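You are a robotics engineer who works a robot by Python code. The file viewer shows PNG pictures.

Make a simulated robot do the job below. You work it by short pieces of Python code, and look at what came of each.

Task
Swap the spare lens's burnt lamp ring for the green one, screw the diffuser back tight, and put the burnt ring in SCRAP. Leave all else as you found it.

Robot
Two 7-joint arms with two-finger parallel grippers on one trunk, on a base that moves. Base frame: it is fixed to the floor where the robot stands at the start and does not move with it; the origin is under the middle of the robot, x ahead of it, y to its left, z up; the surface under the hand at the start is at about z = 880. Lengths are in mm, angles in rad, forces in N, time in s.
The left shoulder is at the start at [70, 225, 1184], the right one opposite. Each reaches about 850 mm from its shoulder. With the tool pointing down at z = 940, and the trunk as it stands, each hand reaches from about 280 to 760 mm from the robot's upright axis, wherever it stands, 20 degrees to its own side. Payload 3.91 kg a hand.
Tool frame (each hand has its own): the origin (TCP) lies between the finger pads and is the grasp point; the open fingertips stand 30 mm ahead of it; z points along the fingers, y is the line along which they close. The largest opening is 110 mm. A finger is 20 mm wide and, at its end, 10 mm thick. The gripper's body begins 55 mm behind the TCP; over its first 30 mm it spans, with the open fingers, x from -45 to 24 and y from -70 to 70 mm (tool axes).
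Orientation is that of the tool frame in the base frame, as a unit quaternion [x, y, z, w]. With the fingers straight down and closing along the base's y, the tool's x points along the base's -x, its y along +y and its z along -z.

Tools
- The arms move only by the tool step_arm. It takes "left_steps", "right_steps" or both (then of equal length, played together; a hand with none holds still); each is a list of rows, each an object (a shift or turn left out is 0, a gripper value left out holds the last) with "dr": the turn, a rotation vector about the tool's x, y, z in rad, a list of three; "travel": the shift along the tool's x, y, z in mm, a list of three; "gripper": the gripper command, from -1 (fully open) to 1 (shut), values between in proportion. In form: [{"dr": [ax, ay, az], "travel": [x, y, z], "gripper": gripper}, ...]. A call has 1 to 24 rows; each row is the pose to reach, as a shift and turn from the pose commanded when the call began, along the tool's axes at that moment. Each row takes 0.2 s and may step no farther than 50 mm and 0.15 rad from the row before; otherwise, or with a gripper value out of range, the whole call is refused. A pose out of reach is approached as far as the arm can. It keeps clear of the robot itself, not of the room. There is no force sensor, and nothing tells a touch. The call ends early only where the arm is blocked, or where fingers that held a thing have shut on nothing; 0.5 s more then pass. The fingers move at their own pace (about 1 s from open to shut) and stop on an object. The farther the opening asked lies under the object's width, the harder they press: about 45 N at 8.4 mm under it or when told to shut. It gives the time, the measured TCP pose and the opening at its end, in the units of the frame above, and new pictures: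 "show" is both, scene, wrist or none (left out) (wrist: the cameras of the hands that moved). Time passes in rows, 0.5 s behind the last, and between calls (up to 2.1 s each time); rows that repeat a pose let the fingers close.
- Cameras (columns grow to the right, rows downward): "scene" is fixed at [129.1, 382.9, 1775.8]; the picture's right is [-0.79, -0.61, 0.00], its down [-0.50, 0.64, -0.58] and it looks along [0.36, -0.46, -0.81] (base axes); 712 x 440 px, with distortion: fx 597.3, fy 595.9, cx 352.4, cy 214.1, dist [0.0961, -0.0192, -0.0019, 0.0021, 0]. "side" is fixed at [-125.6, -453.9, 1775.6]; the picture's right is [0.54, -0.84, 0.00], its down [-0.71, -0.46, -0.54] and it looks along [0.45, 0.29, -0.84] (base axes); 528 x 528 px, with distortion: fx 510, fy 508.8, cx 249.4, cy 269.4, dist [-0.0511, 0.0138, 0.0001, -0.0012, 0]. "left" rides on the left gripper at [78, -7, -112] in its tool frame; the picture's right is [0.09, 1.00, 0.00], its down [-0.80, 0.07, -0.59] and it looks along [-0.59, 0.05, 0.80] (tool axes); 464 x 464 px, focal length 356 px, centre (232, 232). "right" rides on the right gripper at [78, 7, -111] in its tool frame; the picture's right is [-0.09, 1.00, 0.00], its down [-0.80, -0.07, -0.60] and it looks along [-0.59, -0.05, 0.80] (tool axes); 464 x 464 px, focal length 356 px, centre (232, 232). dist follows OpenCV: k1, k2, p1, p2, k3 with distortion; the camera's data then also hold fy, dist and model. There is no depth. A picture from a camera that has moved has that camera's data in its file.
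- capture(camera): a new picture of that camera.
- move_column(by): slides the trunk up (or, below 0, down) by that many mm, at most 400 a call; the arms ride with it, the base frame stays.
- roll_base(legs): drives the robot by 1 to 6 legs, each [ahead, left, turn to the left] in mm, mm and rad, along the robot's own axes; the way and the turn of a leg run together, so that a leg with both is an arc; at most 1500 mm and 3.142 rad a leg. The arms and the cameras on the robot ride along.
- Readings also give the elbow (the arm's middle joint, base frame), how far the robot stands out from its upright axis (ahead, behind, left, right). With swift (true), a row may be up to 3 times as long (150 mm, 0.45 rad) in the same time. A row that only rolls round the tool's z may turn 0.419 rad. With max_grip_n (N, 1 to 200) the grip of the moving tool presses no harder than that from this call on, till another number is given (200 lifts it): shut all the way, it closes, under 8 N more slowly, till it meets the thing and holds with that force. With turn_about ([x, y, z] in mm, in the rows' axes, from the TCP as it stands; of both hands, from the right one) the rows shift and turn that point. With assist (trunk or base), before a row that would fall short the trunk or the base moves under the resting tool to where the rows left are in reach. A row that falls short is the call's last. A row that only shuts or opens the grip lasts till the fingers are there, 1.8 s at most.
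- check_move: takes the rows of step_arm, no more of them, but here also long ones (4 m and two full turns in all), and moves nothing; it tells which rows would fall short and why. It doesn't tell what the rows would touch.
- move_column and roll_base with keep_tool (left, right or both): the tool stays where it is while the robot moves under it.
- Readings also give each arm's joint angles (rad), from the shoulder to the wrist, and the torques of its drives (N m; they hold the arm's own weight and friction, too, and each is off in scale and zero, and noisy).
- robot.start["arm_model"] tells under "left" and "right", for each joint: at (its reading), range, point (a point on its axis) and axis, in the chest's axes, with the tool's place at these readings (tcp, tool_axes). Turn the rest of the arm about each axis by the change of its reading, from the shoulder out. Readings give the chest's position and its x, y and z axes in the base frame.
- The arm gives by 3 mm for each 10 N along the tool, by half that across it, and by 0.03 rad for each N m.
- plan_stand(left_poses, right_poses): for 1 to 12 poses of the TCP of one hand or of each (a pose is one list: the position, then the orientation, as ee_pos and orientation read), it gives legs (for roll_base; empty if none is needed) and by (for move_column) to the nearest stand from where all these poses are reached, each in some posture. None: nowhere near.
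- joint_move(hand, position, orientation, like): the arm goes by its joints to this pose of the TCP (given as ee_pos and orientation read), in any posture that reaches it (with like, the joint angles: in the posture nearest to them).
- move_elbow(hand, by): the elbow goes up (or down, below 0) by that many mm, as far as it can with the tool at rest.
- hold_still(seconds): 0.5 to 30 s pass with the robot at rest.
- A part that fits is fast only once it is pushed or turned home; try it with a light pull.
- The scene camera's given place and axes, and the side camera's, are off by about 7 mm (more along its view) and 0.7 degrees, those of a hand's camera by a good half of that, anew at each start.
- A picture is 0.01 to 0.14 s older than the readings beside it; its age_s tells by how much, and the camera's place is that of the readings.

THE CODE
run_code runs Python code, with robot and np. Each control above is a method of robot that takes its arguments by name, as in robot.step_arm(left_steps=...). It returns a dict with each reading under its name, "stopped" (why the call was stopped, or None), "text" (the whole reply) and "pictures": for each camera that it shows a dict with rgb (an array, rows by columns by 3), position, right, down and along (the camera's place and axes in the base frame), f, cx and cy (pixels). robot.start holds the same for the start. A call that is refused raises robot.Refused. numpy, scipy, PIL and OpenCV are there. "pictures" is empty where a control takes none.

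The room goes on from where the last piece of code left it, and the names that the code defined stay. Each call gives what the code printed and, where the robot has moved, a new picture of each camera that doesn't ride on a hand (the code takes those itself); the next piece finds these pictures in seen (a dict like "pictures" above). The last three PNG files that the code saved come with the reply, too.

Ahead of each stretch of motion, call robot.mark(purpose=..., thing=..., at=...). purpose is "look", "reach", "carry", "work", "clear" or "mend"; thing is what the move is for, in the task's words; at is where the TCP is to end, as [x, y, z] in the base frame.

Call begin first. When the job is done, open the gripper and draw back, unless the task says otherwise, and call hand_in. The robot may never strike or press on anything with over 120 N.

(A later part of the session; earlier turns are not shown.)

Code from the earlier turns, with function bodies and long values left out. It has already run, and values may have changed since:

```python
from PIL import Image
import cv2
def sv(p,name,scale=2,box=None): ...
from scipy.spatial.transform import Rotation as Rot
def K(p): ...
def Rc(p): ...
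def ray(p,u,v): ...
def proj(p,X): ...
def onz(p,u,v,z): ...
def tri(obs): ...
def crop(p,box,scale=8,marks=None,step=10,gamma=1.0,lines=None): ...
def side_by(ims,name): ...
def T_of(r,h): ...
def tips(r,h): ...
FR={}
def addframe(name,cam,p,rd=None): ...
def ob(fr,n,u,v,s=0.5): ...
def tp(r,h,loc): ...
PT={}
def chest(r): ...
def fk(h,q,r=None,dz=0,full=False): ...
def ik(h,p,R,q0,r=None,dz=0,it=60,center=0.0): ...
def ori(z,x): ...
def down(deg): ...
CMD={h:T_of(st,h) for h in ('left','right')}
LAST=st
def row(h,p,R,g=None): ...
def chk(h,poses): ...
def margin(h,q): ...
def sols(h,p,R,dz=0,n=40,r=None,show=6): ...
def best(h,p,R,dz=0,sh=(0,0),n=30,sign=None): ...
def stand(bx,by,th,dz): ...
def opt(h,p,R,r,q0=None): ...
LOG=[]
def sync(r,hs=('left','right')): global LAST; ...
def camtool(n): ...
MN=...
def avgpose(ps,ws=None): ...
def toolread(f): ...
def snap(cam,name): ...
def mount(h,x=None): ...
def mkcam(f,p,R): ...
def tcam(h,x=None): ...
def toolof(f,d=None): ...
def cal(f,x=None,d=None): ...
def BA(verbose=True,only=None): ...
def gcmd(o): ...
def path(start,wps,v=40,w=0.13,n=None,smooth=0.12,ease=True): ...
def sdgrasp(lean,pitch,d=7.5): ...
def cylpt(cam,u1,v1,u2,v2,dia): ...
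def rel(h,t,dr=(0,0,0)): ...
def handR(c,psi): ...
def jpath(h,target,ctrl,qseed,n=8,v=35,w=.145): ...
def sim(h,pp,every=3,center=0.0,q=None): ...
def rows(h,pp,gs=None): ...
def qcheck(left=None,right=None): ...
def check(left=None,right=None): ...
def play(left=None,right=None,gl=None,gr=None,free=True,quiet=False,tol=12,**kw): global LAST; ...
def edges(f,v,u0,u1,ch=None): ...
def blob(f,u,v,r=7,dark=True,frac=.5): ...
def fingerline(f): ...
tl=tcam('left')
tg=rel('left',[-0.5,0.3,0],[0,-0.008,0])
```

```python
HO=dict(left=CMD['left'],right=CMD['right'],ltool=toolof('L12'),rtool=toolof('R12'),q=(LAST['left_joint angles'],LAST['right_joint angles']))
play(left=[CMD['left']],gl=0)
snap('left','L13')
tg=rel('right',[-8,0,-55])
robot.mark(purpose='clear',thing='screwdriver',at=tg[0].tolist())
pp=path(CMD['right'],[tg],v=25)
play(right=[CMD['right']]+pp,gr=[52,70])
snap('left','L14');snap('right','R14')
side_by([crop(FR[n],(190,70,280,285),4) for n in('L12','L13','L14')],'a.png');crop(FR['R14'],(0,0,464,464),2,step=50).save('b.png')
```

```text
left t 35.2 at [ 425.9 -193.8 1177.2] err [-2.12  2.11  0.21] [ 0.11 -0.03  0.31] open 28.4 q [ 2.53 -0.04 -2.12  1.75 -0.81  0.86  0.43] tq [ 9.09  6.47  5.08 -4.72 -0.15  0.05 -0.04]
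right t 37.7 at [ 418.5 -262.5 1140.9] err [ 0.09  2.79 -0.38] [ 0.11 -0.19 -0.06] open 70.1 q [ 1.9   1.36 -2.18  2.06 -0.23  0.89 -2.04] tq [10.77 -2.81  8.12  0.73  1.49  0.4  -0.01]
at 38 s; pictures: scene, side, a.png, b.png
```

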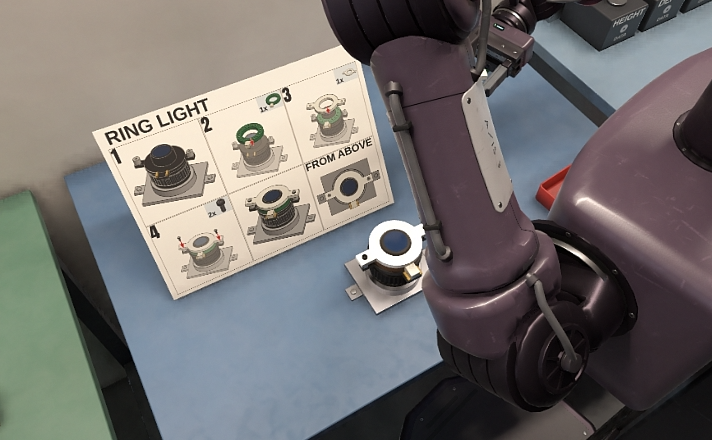

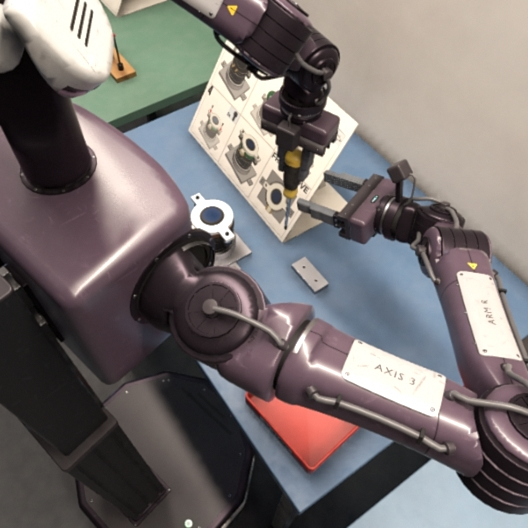

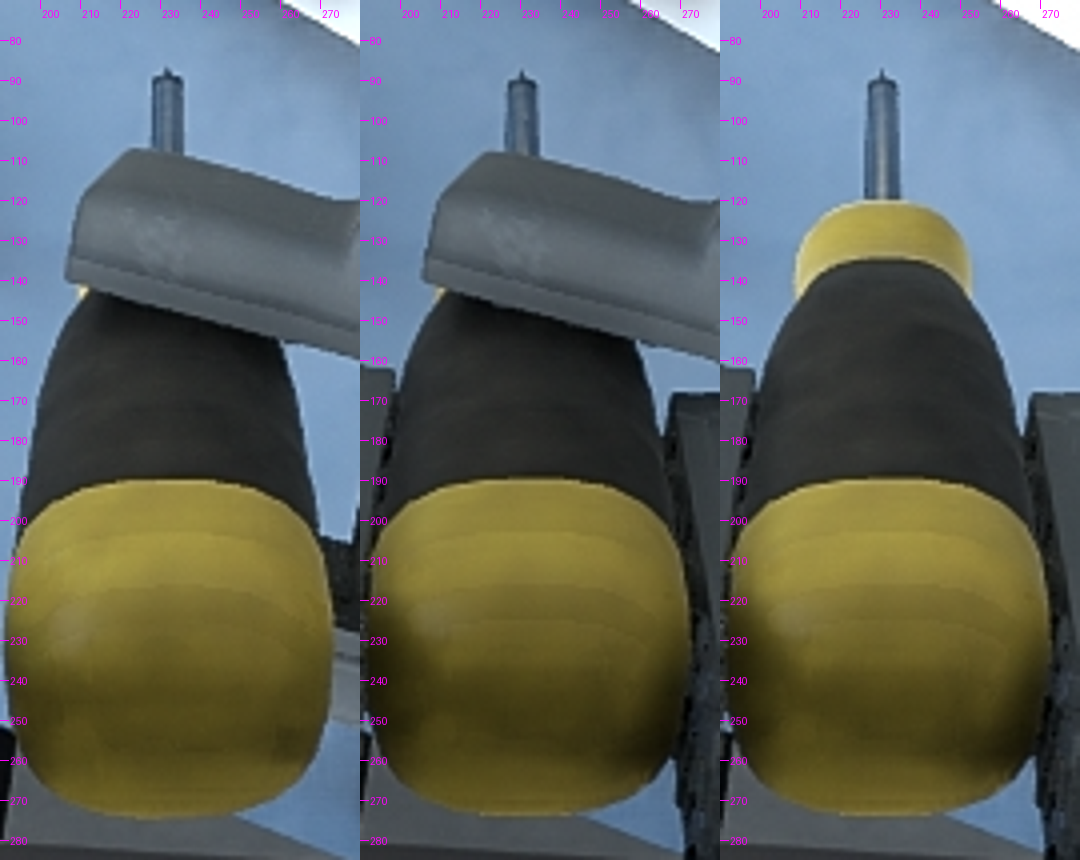

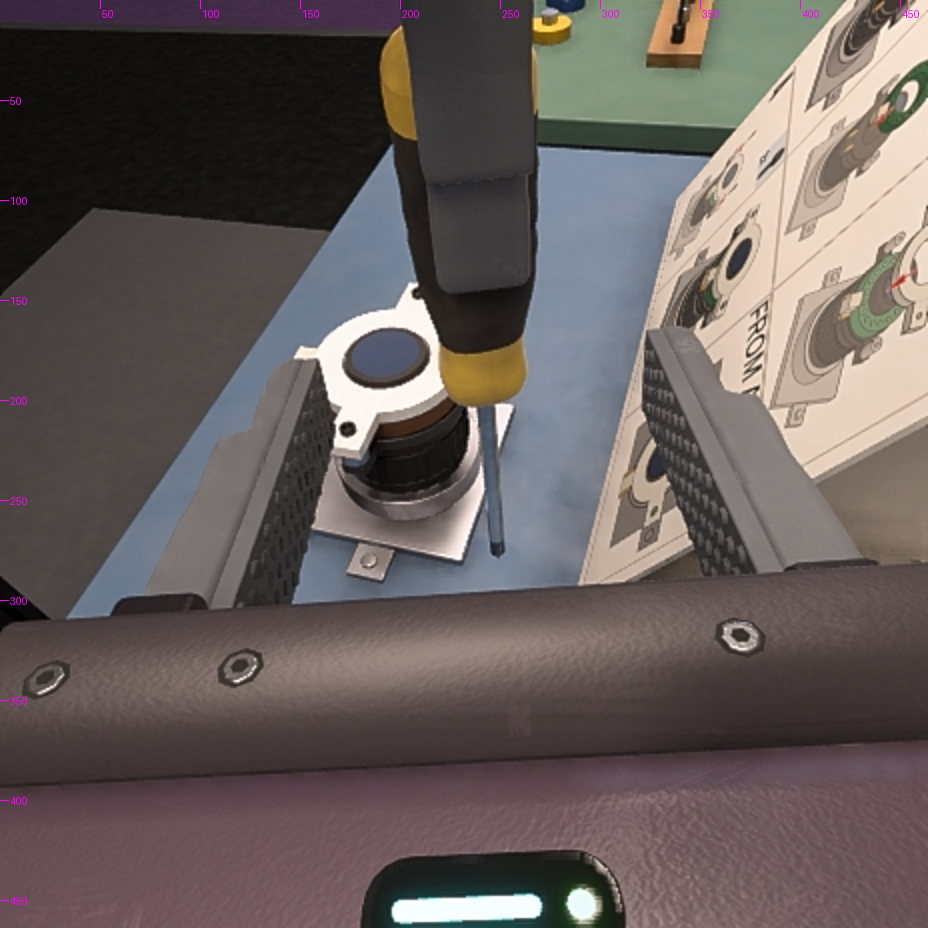

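```python
def rebase(h,n=4,gain=1.):
    L=[l for l in LOG if l[0]==h and l[4]][-n:]
    e=np.mean([l[2][0]-l[1][0] for l in L],0)*gain;er=np.mean([(l[2][1]*l[1][1].inv()).as_rotvec() for l in L],0)*gain
    CMD[h]=(CMD[h][0]+e,Rot.from_rotvec(er)*CMD[h][1])
    for i,l in enumerate(LOG):
        if l[0]==h:LOG[i]=(h,(l[1][0]+e,Rot.from_rotvec(er)*l[1][1]),)+l[2:]
    print('rebase',h,e,np.degrees(er))
rebase('left',6);rebase('right',3)
TL=191.
def watch(target,psi,pitch,x=18,z=74):
    h=np.array([np.cos(np.radians(psi)),np.sin(np.radians(psi)),0]);b=np.radians(pitch)
    R=ori(h*np.cos(b)+[0,0,-np.sin(b)],[0,0,1]);return np.array(target,float)-R.apply([x,0,z]),R
sR=PT['sR'].copy();sL=PT['sL'].copy()
pl=CMD['left'][0];tl_=sR+[0,0,TL+12]
ppL=path(CMD['left'],[(pl*.6+tl_*.4+[0,0,14],down(-75)),(pl*.15+tl_*.85+[0,0,10],down(-150)),(tl_,down(-188))],w=.148,smooth=.08)
W=watch(sR,85,12)
ppR=path(CMD['right'],[([395,-262,1060],watch(sR,85,13)[1]),(W[0]+[0,-45,10],W[1]),W],n=len(ppL));print(len(ppL),W[0])
print(min(np.linalg.norm((a[0]-(b[0]+b[1].apply([0,0,30])))[:2]) for a,b in zip(ppL,ppR)))
sim('right',ppR,8);sim('left',ppL,8)
if check(left=ppL,right=ppR):
    robot.mark(purpose='reach',thing='diffuser screw',at=tl_.tolist())
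    play(left=ppL,right=ppR,gr=80)
    snap('left','L15');snap('right','R15')
    side_by([crop(FR['L15'],(0,0,464,300),1.6,step=50),crop(FR['R15'],(0,0,464,300),1.6,step=50)],'a.png')
    side_by([crop(FR['L15'],(205,60,255,110),14),crop(FR['R15'],(195,60,275,150),8)],'b.png')
```

```text
rebase left [-2.71  1.81 -0.16] [0.15 0.09 0.17]
rebase right [-0.29  1.12  1.14] [ 0.28  0.02 -0.1 ]
24 [ 350.83 -174.98  977.78]
43.11492008270033
   0 [ 417. -264. 1138.] [ 1.89  1.35 -2.18  2.05 -0.22  0.9  -2.04] elb [  99. -600. 1307.] 0.0 0.00
   8 [ 395. -260. 1065.] [ 1.73  1.31 -2.28  2.02 -0.11  0.87 -2.19] elb [ 112. -598. 1295.] 0.0 0.00
   16 [ 360. -228. 1003.] [ 1.55  1.22 -2.35  2.02  0.05  0.78 -2.3 ] elb [ 137. -593. 1276.] 0.0 0.00
   23 [ 351. -175.  978.] [ 1.42  1.07 -2.32  2.02  0.16  0.63 -2.3 ] elb [ 177. -579. 1255.] 0.0 0.00
   0 [ 424. -192. 1178.] [ 2.54 -0.05 -2.13  1.74 -0.79  0.87  0.37] elb [ 313.   83. 1534.] 0.0 0.00
   8 [ 400. -159. 1192.] [ 2.76  0.   -2.25  1.94 -0.49  0.91 -0.58] elb [ 261.  107. 1568.] 0.0 0.00
   16 [ 373. -121. 1192.] [ 2.97  0.02 -2.37  2.12 -0.21  0.9  -1.61] elb [ 207.  123. 1587.] 0.0 0.00
   23 [ 357.  -99. 1183.] [ 2.97  0.1  -2.33  2.22 -0.3   0.85 -2.55] elb [ 211.  148. 1587.] 0.0 0.00
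check: every row is in reach
left t 42.9 at [ 357.9  -99.6 1183.6] err [ 0.44 -0.46  0.6 ] [0.12 0.11 0.09] open 28.4 q [ 2.73  0.27 -2.09  2.2  -0.74  0.81 -2.7 ] tq [ 6.24  2.54  4.75 -5.07 -0.33  0.11  0.12]
right t 42.9 at [ 353.4 -174.2  976.9] err [ 2.57  0.78 -0.88] [-0.52  0.08  0.04] open 80.2 q [ 1.31  1.11 -2.16  2.03  0.05  0.62 -2.34] tq [10.56  1.56  6.31  4.11  1.29  0.6   0.03]
at 43 s; pictures: scene, side, a.png, b.png
```

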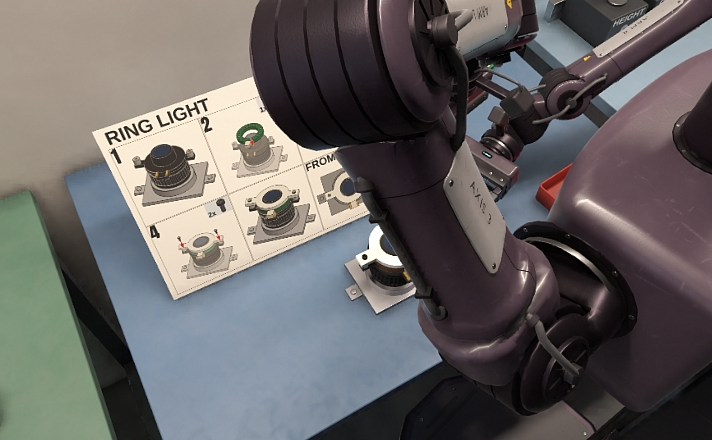

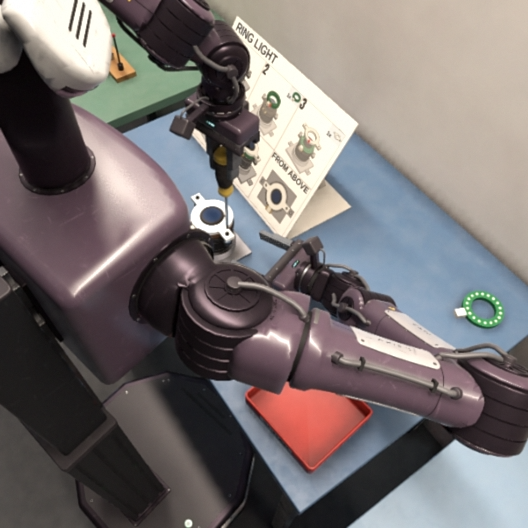

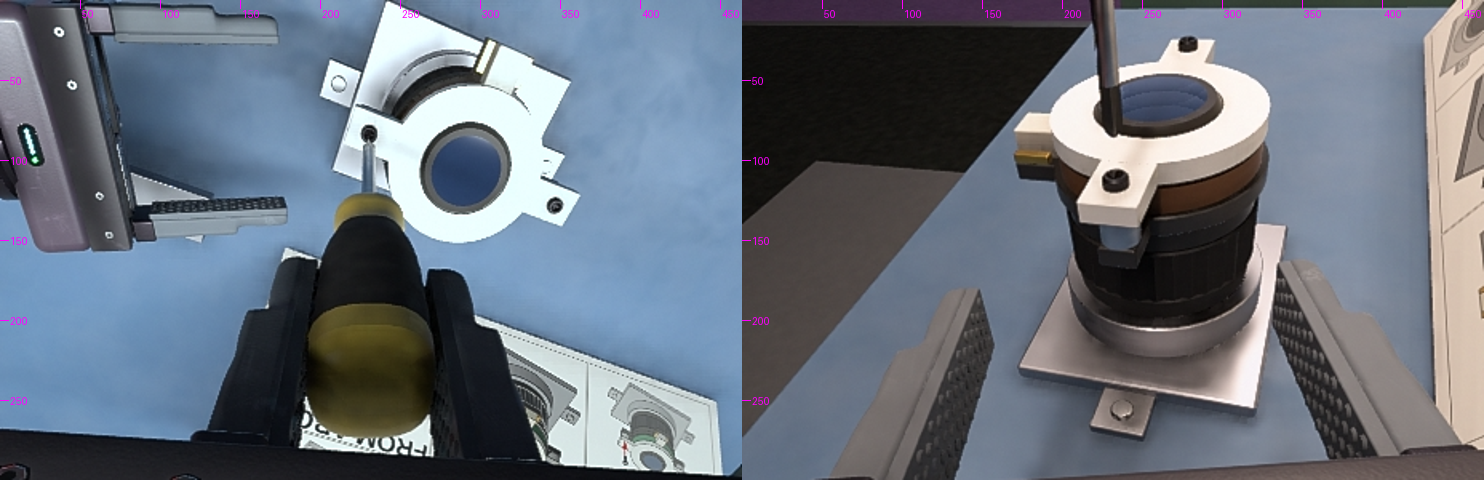

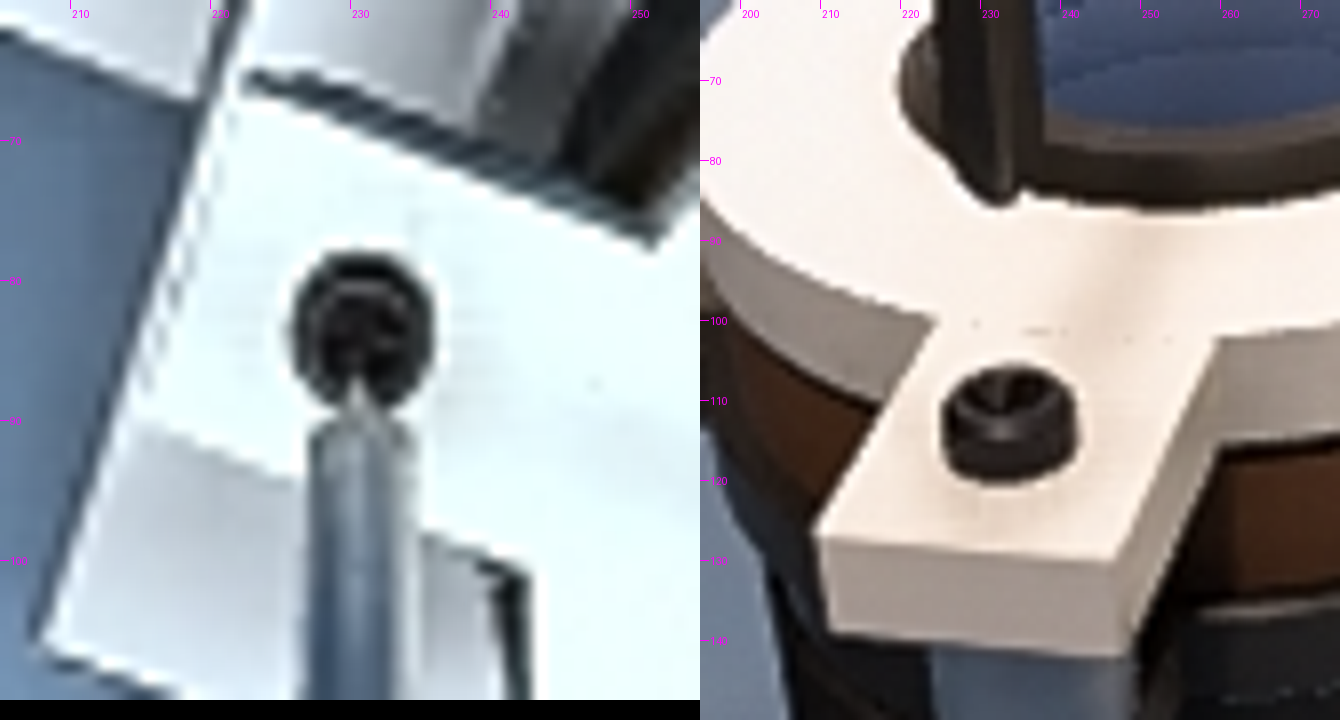

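```python
def snap(cam,name,n=1):
    ps=[robot.capture(camera=cam)['pictures'][cam] for _ in range(n)];p=dict(ps[0])
    if n>1:p['rgb']=np.mean([np.asarray(q['rgb'],float) for q in ps],0)
    f=addframe(name,cam,p,LAST);f['cmd']=dict(CMD)
    if cam in MN:f['tool']=toolread(f)
    return f
snap('left','L15',6);snap('right','R15',6)
print(blob('R15',233.5,113,12),blob('R15',278.5,27.5,8),blob('L15',347,128.5,8))
ob('R15','sR',*blob('R15',233.5,113,12)[:2]);ob('R15','sL',*blob('R15',278.5,27.5,8)[:2]);ob('L15','sL',*blob('L15',347,128.5,8)[:2]);ob('L15','sR',230.9,83.6)
ob('R15','tip15',232.3,85.2);ob('L15','tip15',230.6,87.8)
ob('R14','sR',173.7,214.7);ob('R14','boltR',184.8,280.3,.8);ob('R15','boltR',237.5,255.7,.8);ob('L15','boltR',211.5,52.5,.8);ob('L9','boltR',178,109);ob('L10','boltR',164.7,124,.8);ob('S0','boltR',345+685/8,195+460/8)
BA(only=['sL','sR','tip15','boltR','h1','h2'])
p,R=toolof('L15');print(R.inv().apply(np.array([PT['tip15'],PT['sR']])-p),p-CMD['left'][0])
def enh(f,u,v,r=12,scale=20,hi=110):
    a=np.asarray(FR[f]['rgb'],float);g=dict(FR[f]);g['rgb']=np.clip(a/hi,0,1)*255;return crop(g,(u-r,v-r,u+r,v+r),scale)
def topview(f,c,half=8,ppm=25,hi=255,rot=0):
    g=cal(f);n=int(2*half*ppm);xs=(np.arange(n)+.5)/ppm-half
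    U,V=np.meshgrid(xs,xs);X=np.c_[-V.ravel(),-U.ravel(),np.zeros(n*n)];X=Rot.from_euler('z',rot,degrees=True).apply(X)+c
    Xc=(X-g['position'])@Rc(g).T
    uv=(np.c_[Xc[:,0]/Xc[:,2]*g['f']+g['cx'],Xc[:,1]/Xc[:,2]*g['f']+g['cy']] if 'dist' not in g else proj(g,X)).reshape(n,n,2).astype(np.float32)-.5
    a=cv2.remap(np.asarray(FR[f]['rgb'],np.float32),uv[...,0],uv[...,1],cv2.INTER_CUBIC)
    return Image.fromarray((np.clip(a/hi,0,1)*255).astype(np.uint8))   # up = +X, left = +Y
side_by([topview('R0',PT['sR']+[0,0,1.5],7,25,200),topview('R15',PT['sR']+[0,0,1.5],7,25,100),topview('L15',PT['sL']+[0,0,1.5],7,25,140),topview('L9',PT['sL']+[0,0,1.5],7,25,140)],'a.png')
side_by([enh('R15',233,111,14,20,100),enh('R15',231,70,20,14,100)],'b.png')
```

```text
(np.float64(233.62849274583556), np.float64(113.32278792763748), np.float64(16.225832602338976)) (np.float64(278.9297015693337), np.float64(27.639246205299717), np.float64(11.724952156246355)) (np.float64(346.9630254588514), np.float64(128.43579040852575), np.float64(9.977988717435164))
scene [ 4.62  3.5  -1.04] [-0.81 -0.36  0.29] sd [2.7  2.83 2.35] [0.16 0.15 0.12]
side [ 3.46 -2.69  0.36] [ 0.32  0.22 -0.34] sd [2.91 3.08 2.46] [0.17 0.15 0.12]
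left [-0.35 -0.35  2.66] [-0.05  0.25 -0.2 ] sd [0.55 0.49 0.65] [0.13 0.14 0.13]
right [-3.95 -3.26  1.58] [-0.15 -0.21  0.25] sd [0.45 0.45 0.6 ] [0.11 0.1  0.13]
boltR [ 349.66 -118.12  886.56] [0.47 0.58 1.13] [('R14', [-0.3, 0.1]), ('R15', [0.3, 0.7]), ('L15', [0.4, 0.1]), ('L9', [-0.3, 0.3]), ('L10', [-0.2, 0.3]), ('S0', [-0.3, -0.3])]
h1 [ 412.1  -277.63  891.59] [0.51 0.62 1.55] [('S0', [0.2, 0.1]), ('R0', [-0.0, 0.0]), ('R1', [0.0, 0.1]), ('L9', [-0.1, 0.1]), ('L10', [0.0, -0.1])]
h2 [ 427.56 -240.82  891.84] [0.49 0.55 1.5 ] [('S0', [0.1, 0.1]), ('R0', [-0.0, 0.0]), ('R1', [0.1, 0.1]), ('L9', [0.1, 0.3]), ('L10', [-0.0, -0.2])]
sL [400.68   3.7  980.99] [0.51 0.62 0.76] [('S0', [-0.1, -0.1]), ('D0', [0.1, 0.1]), ('L9', [0.2, -0.0]), ('R15', [0.2, -0.1]), ('L15', [0.2, -0.3])]
sR [357.43 -99.12 981.32] [0.37 0.47 0.68] [('S0', [0.1, -0.2]), ('D0', [0.0, -0.0]), ('R0', [0.1, -0.1]), ('L9', [0.0, -0.0]), ('L10', [-0.1, -0.1]), ('R15', [0.2, -0.1]), ('L15', [-0.1, -0.4]), ('R14', [0.1, 0.1])]
tip15 [357.79 -99.25 996.11] [0.43 0.62 0.7 ] [('R15', [-0.4, 0.1]), ('L15', [0.1, 0.6])]
cost 45.224214112985685 162
[[ -0.14  -0.27 187.64]
 [  0.2   -0.23 202.43]] [ 0.53 -0.34  0.75]
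at 43 s; pictures: a.png, b.png
```

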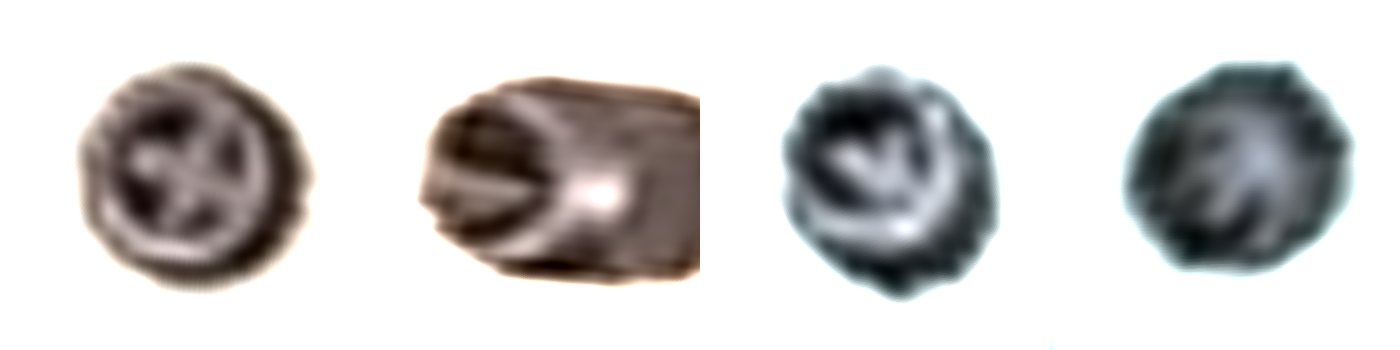

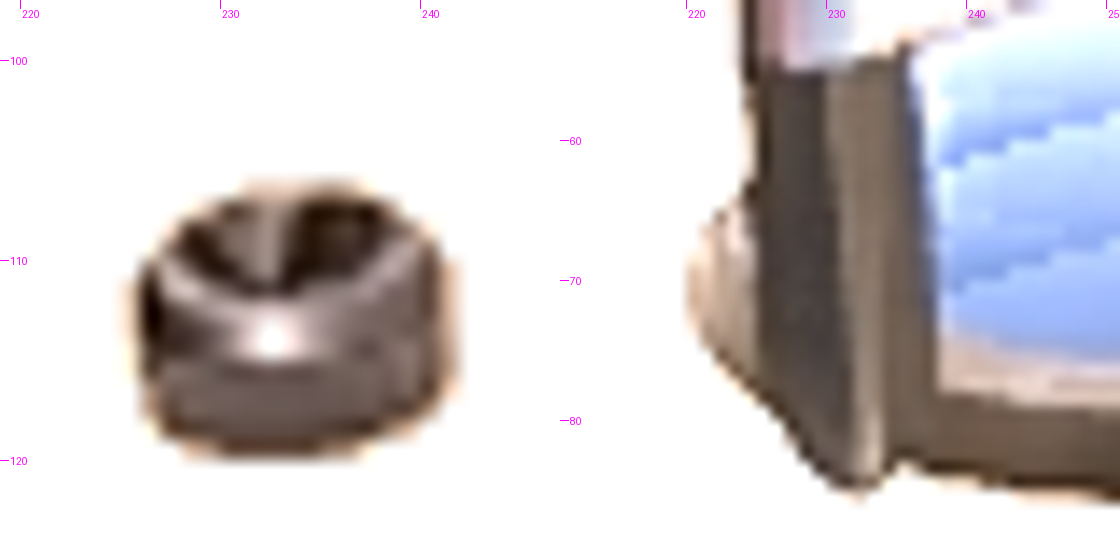

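```python
TL=187.7
def shaft(f,v0,v1,u0,u1):
    """left/right edges of the dark bit/shaft in rows v0..v1"""
    a=np.asarray(FR[f]['rgb'],float);o=[]
    for v in range(v0,v1):
        g=np.linalg.norm(np.diff(a[v,u0:u1],axis=0),axis=1);o.append(g)
    return np.mean(o,0)
def look(tag,ub=(205,55,265,135),lb=(210,65,250,105),n=3,name='a.png',prev=None):
    snap('left','L'+tag,n);snap('right','R'+tag,n)
    ims=[crop(FR['L'+tag],lb,10),crop(FR['R'+tag],ub,8,gamma=.75)]
    if prev:ims.append(crop(FR['R'+prev],ub,8,gamma=.75))
    side_by(ims,name)
p=CMD['left'][0]+[-0.3,0.1,-12]
robot.mark(purpose='reach',thing='diffuser screw',at=(p+[0,0,-6]).tolist())
play(left=path(CMD['left'],[(p,down(-200))],v=6,w=.1))
look('16',prev='15')
```

```text
left t 43.9 at [ 358.   -98.3 1170.5] err [ 0.84  0.74 -0.5 ] [ 0.11 -0.02 -0.28] open 28.4 q [ 2.73  0.25 -2.12  2.21 -0.7   0.77 -2.89] tq [ 6.16  2.27  4.73 -4.76 -0.09 -0.15  0.04]
at 44 s; pictures: scene, side, a.png
```

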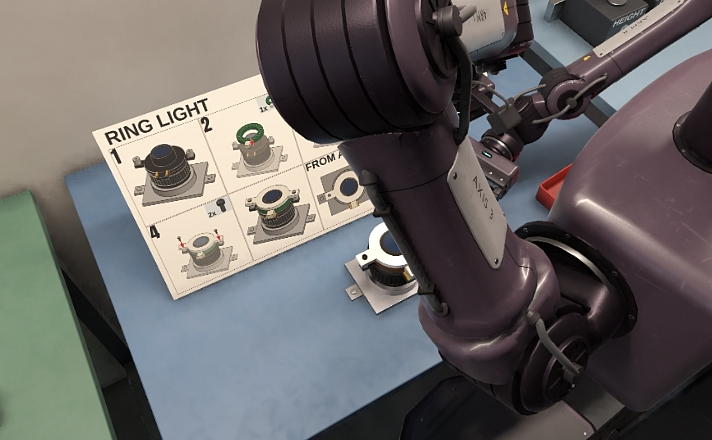

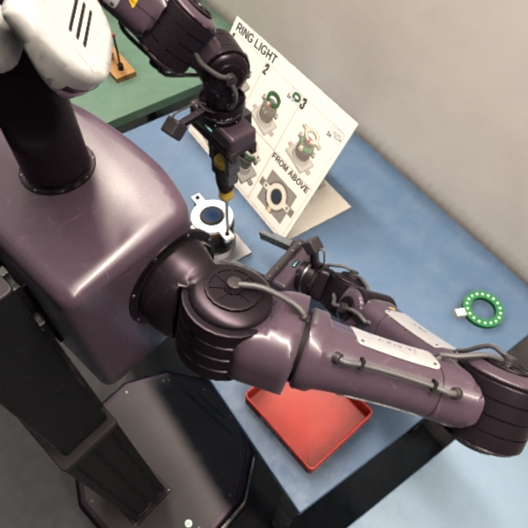

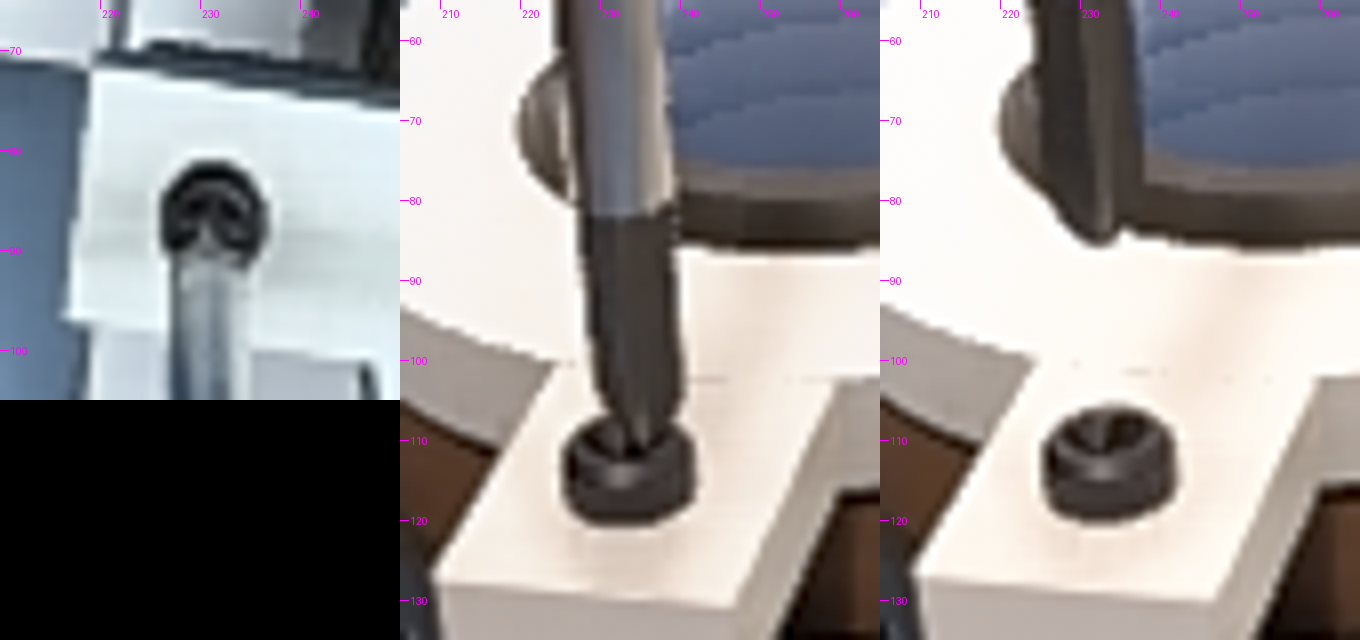

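```python
p=CMD['left'][0]+[-0.6,0.6,-5.5]
robot.mark(purpose='work',thing='diffuser screw',at=p.tolist())
play(left=path(CMD['left'],[(p,down(-200))],v=3,ease=False))
look('17',prev='16')
```

```text
left t 44.6 at [ 356.7  -98.4 1167.9] err [0.14 0.04 2.4 ] [ 0.11 -0.02 -0.15] open 28.4 q [ 2.72  0.24 -2.12  2.22 -0.7   0.76 -2.89] tq [ 5.14  0.69  4.23 -3.37 -0.14 -0.51  0.06]
at 45 s; pictures: scene, side, a.png
```

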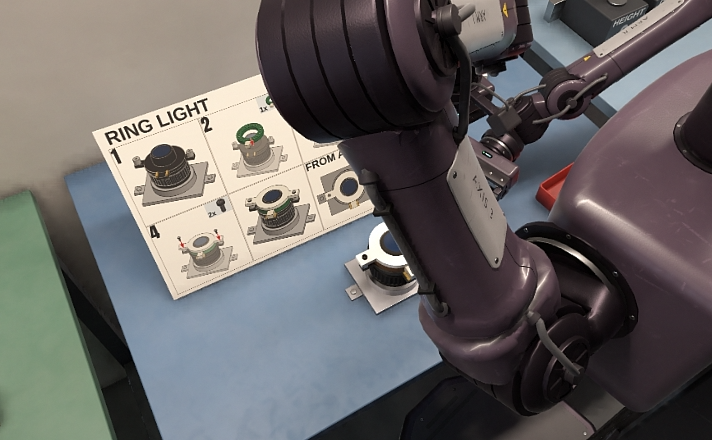

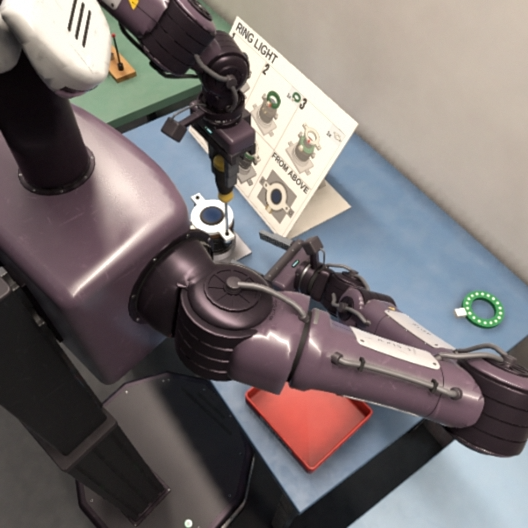

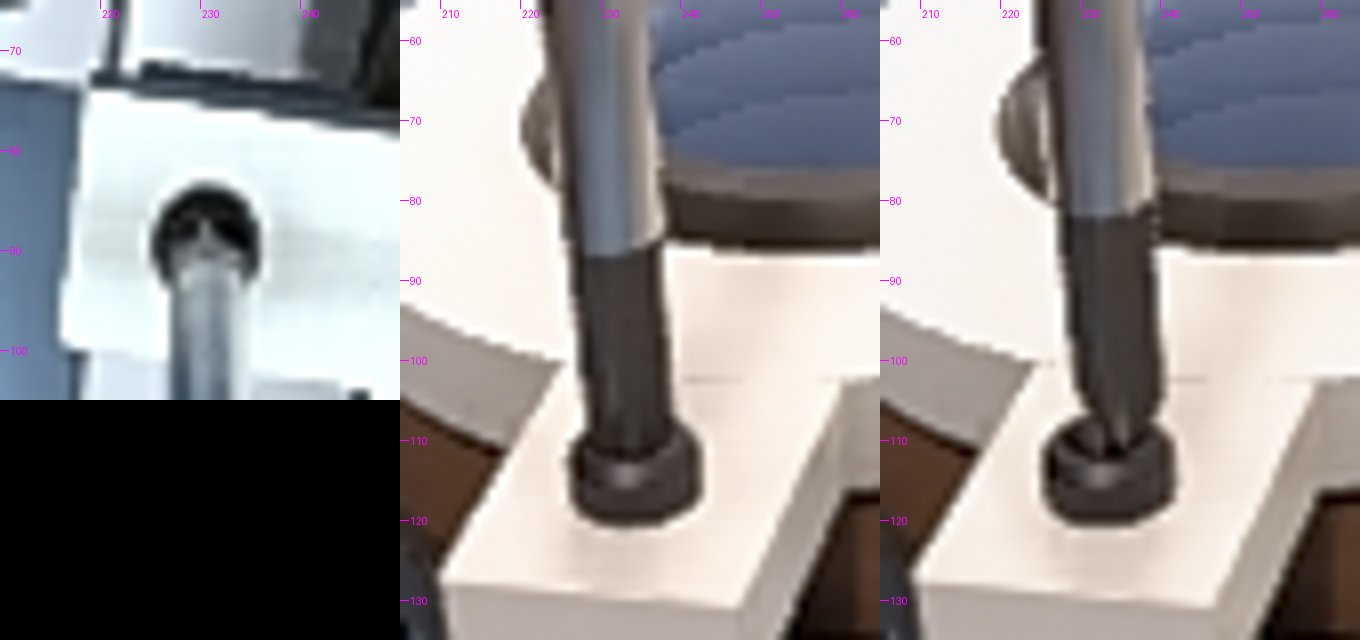

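```python
HD=[-200.]
def roll(to,dz=0,step=20,dxy=(0,0),**kw):
    h0=HD[0];n=int(np.ceil(abs(to-h0)/step+.999));wt=np.ones(n);wt[[0,-1]]=.5;t=np.cumsum(wt)/wt.sum();p=CMD['left'][0]
    pp=[(p+np.array([dxy[0],dxy[1],dz])*s,down(h0+(to-h0)*s)) for s in t];return pp
pp=[(CMD['left'][0]+[0,0,-1.7],down(-200))];pp+=[(pp[0][0],down(a)) for a in(-195,-187,-177,-165,-150,-133,-118,-110)]
play(left=pp,free=False);HD[0]=-110
look('18',prev='17')
```

```text
left t 46.8 at [ 356.4  -99.9 1169.8] err [-0.16 -1.46  6.  ] [ 0.23 -0.12 -0.2 ] open 28.4 q [ 2.56  0.3  -1.98  2.2  -0.92  0.71 -1.39] tq [ 3.91  0.05  3.68 -1.97  0.46 -0.18  0.02]
at 47 s; pictures: scene, side, a.png
```

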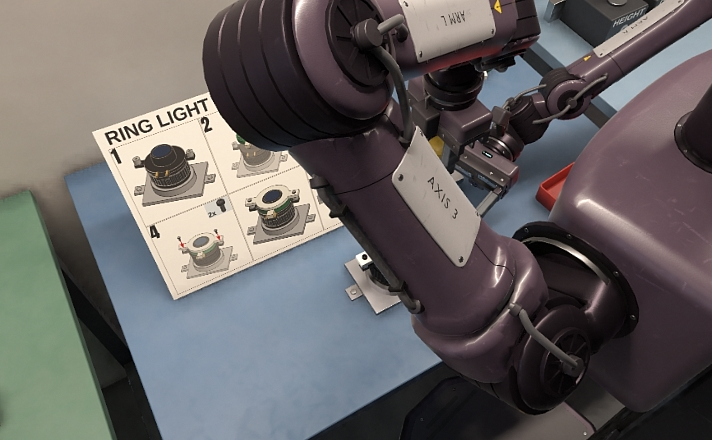

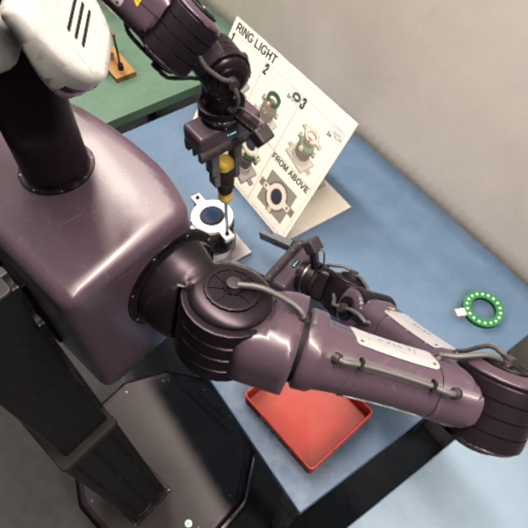

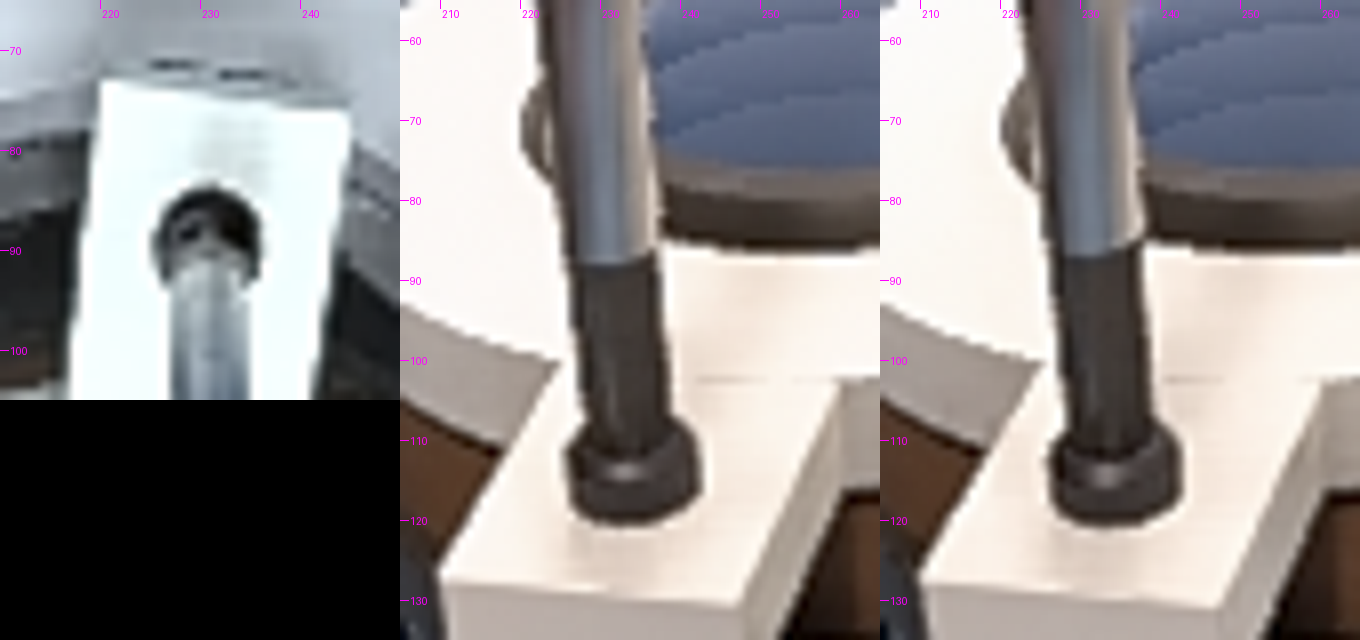

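```python
pp=roll(130)
if check(left=pp):
    play(left=pp,free=False);HD[0]=130
    look('19',prev='17')
```

```text
check: every row is in reach
left t 49.8 at [ 355.9  -99.5 1168.9] err [-0.66 -1.06  5.1 ] [ 0.36 -0.04 -0.05] open 28.4 q [ 2.31  0.36 -1.74  2.17 -1.25  0.62  2.71] tq [ 4.56 -0.66  4.7  -1.8   0.37 -0.3   0.03]
at 50 s; pictures: scene, side, a.png
```

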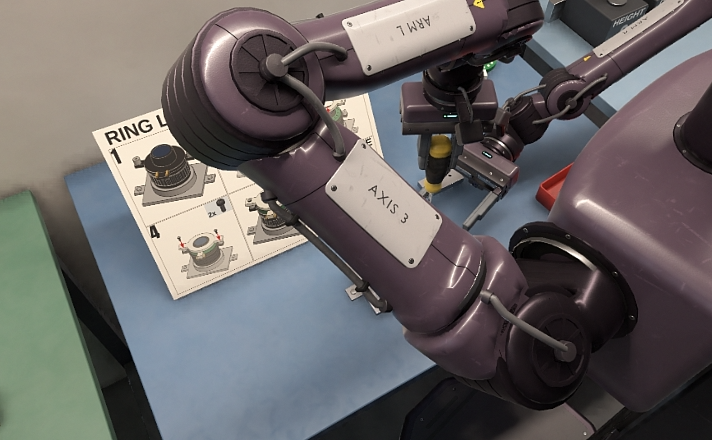

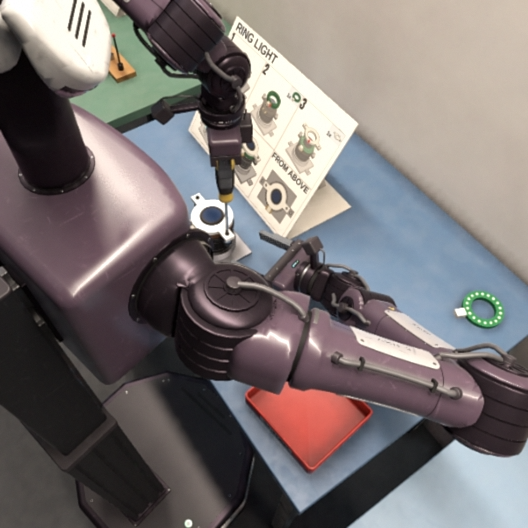

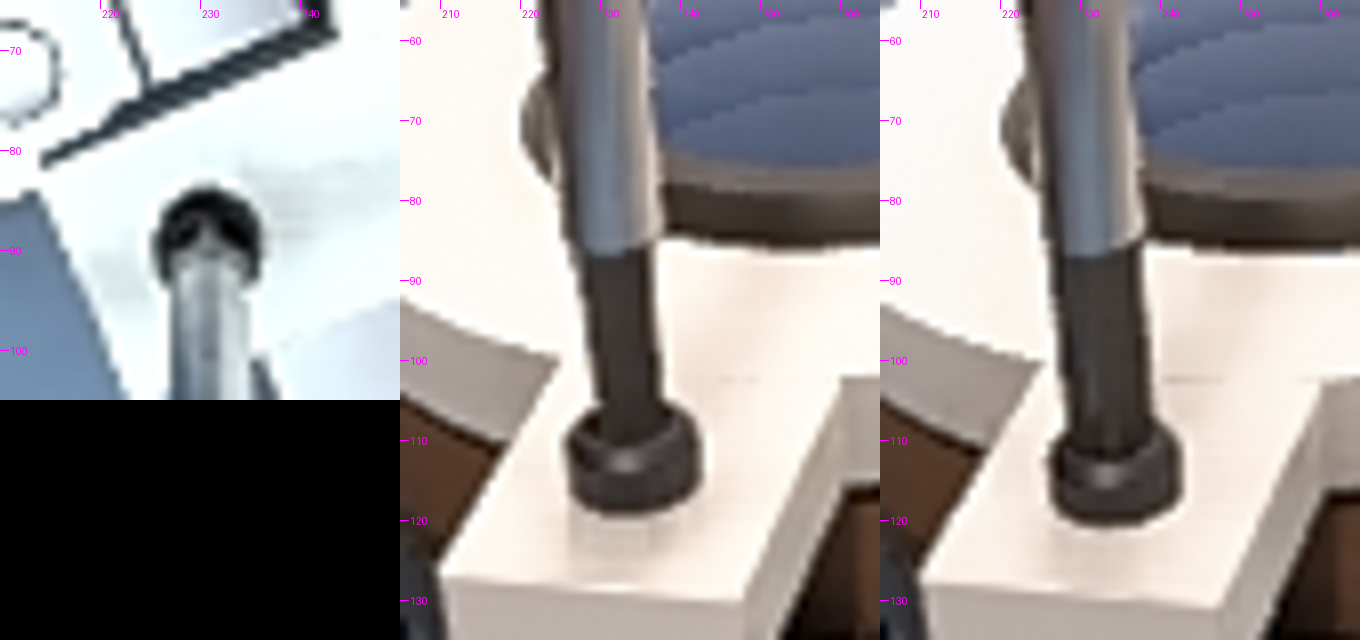

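```python
def rollp(p,h0,h1,step=23.5,w0=.5,w1=.5):
    n=int(np.ceil(abs(h1-h0)/step+2-w0-w1));wt=np.ones(n);wt[0]=w0;wt[-1]=w1;t=np.cumsum(wt)/wt.sum()
    return [(np.array(p,float),down(h0+(h1-h0)*s)) for s in t]
def prof(f,base,z0,z1,off=0,step=.1):
    g=cal(f);zs=np.arange(z0,z1,step);uv=proj(g,[np.array(base)+[0,0,z]+off*np.array(g['right']) for z in zs]).astype(np.float32)-.5
    return zs,cv2.remap(np.asarray(FR[f]['rgb'],np.float32),uv[None,:,0],uv[None,:,1],cv2.INTER_LINEAR)[0]
def bitz(f,base,ref=None):
    if ref:FR[f]['tool']=toolof(ref)
    zs,c=prof(f,base,10,36);b=np.convolve(c[:,2],np.ones(5)/5,'same');d=b[8:]-b[:-8];d[:4]=0;d[-4:]=0;return round(float(zs[d.argmax()+4]),2)
print([bitz(f,PT['sR'],'R15') for f in('R16','R17','R18','R19')],bitz('R15',PT['sR']))
XY=CMD['left'][0][:2].copy()+[0.2,0.1];ZS=1168.6   # commanded z at which the bit just bottoms
P3=lambda z:np.r_[XY,z]
pp=[(P3(ZS+1),down(130)),(P3(ZS+5.5),down(130))]+rollp(P3(ZS+5.5),130,-140,w0=.3,w1=.3)+[(P3(ZS+1.5),down(-140)),(P3(ZS-3),down(-140))]
play(left=pp,free=False);HD[0]=-140
look('20',prev='19');print(bitz('R20',PT['sR'],'R15'))
```

```text
[16.3, 13.9, 13.4, 14.0] 28.9
left t 53.5 at [ 356.   -99.4 1168.9] err [-0.76 -1.06  3.3 ] [ 0.11  0.04 -0.23] open 28.4 q [ 2.66  0.27 -2.06  2.21 -0.78  0.74 -1.87] tq [ 3.7  -0.67  3.99 -2.88  0.01 -0.72  0.01]
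13.9
at 54 s; pictures: scene, side, a.png
```

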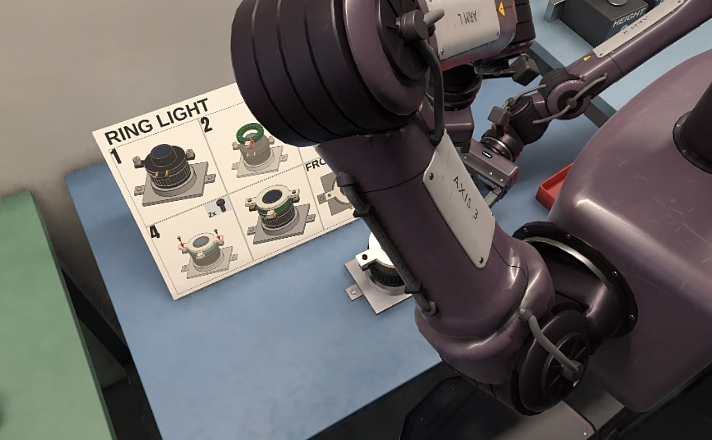

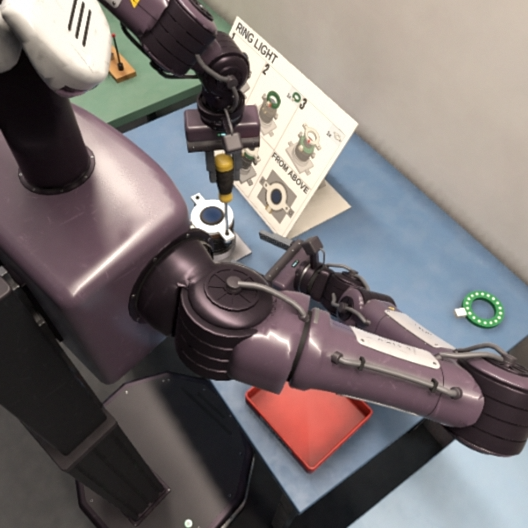

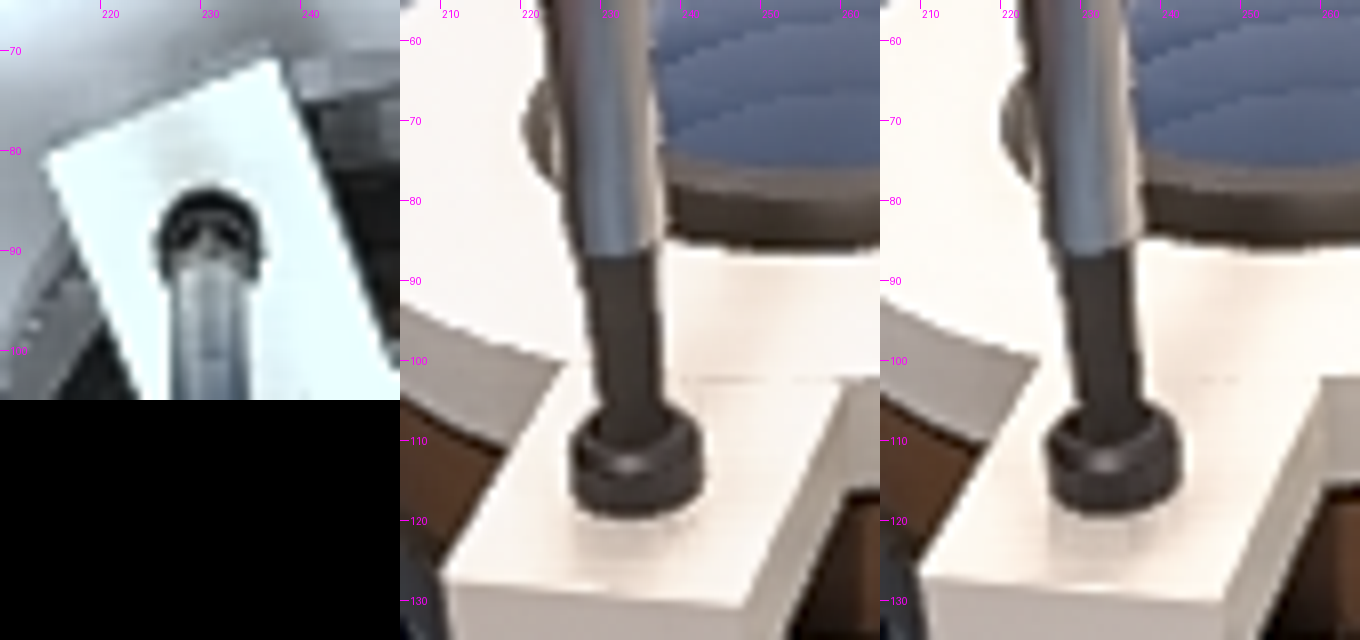

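```python
CNT=[100]
def shot(cam='right',n=2):
    CNT[0]+=1;nm=cam[0].upper()+str(CNT[0]);snap(cam,nm,n);return nm
def turn_lift(h0,h1,pitch=0.7):
    global ZS
    pp=rollp(CMD['left'][0],h0,h1);ZS+=pitch*(h1-h0)/360
    pp+=[(P3(ZS+1),down(h1)),(P3(ZS+5.5),down(h1))]
    play(left=pp,free=False,quiet=True);HD[0]=h1
def wind_seat(h1,h0,pre=3):
    pp=rollp(CMD['left'][0],h1,h0,w1=.3)+[(P3(ZS+1.5),down(h0)),(P3(ZS-pre),down(h0))]
    play(left=pp,free=False,quiet=True);HD[0]=h0
def strip(fs,box=(215,65,255,135),scale=5,name='a.png'):side_by([crop(FR[f],box,scale,gamma=.75) for f in fs],name)
fs=[];exp=13.9
for i in range(3):
    turn_lift(-140,130);fs.append(shot());exp+=.525
    wind_seat(130,-140);fs.append(shot());b=bitz(fs[-1],PT['sR'],'R15');print(bitz(fs[-2],PT['sR'],'R15'),b,exp,LAST['clock'],LAST['left_ee_pos'])
    if abs(b-exp)>1.3:break
strip(fs)
```

```text
18.9 14.7 14.425 60.9 [355.8, -98.5, 1169.8]
18.8 15.3 14.950000000000001 67.5 [357.4, -100.3, 1171.9]
18.4 15.9 15.475000000000001 74.4 [356.4, -99.0, 1170.2]
at 74 s; pictures: scene, side, a.png
```

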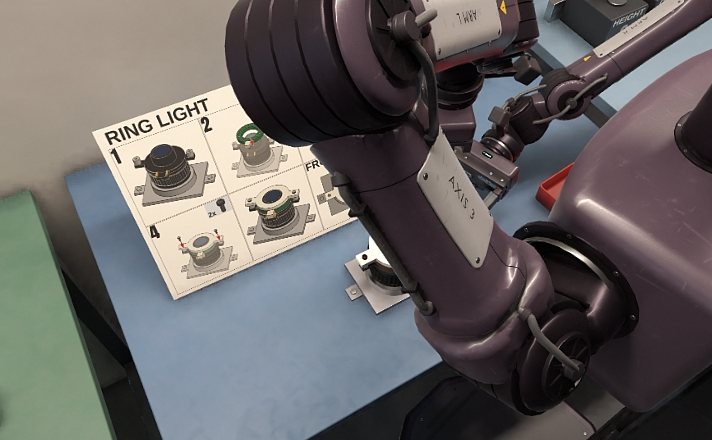

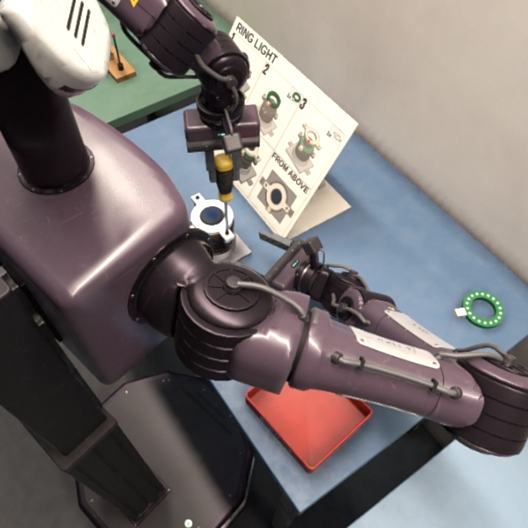

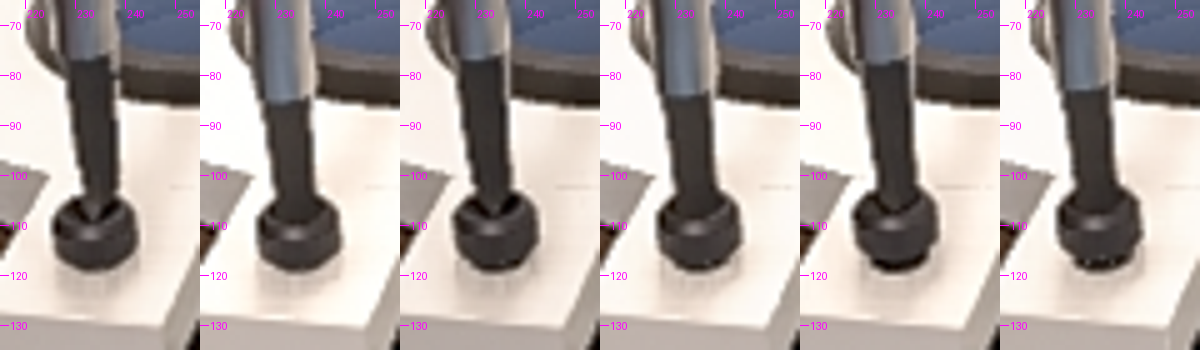

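```python
def headz(f,base,z1=11):
    o=[]
    for off in(-3.4,3.6):
        zs,c=prof(f,base,-5,z1,off);m=c.mean(1)<130
        o.append(round(float(zs[m].min()),1) if m.any() else 99)
    return o
print([headz(f,PT['sR']) for f in['R17','R19']+fs])
ZS+=.25;fs=[];exp=15.9
for i in range(4):
    turn_lift(-140,130,.8);play_last=None
    fs.append(shot());exp+=.6;bl=bitz(fs[-1],PT['sR'],'R15');hz=headz(fs[-1],PT['sR']);print('lift',bl,hz)
    break
strip(fs)
```

```text
[[-3.8, -3.1], [-3.0, -2.2], [-2.5, -1.9], [-2.1, -2.1], [-2.1, -1.9], [-1.5, -2.1], [-1.4, -1.2], [-0.7, -2.4]]
lift 21.3 [-0.8, -2.0]
at 78 s; pictures: scene, side, a.png
```

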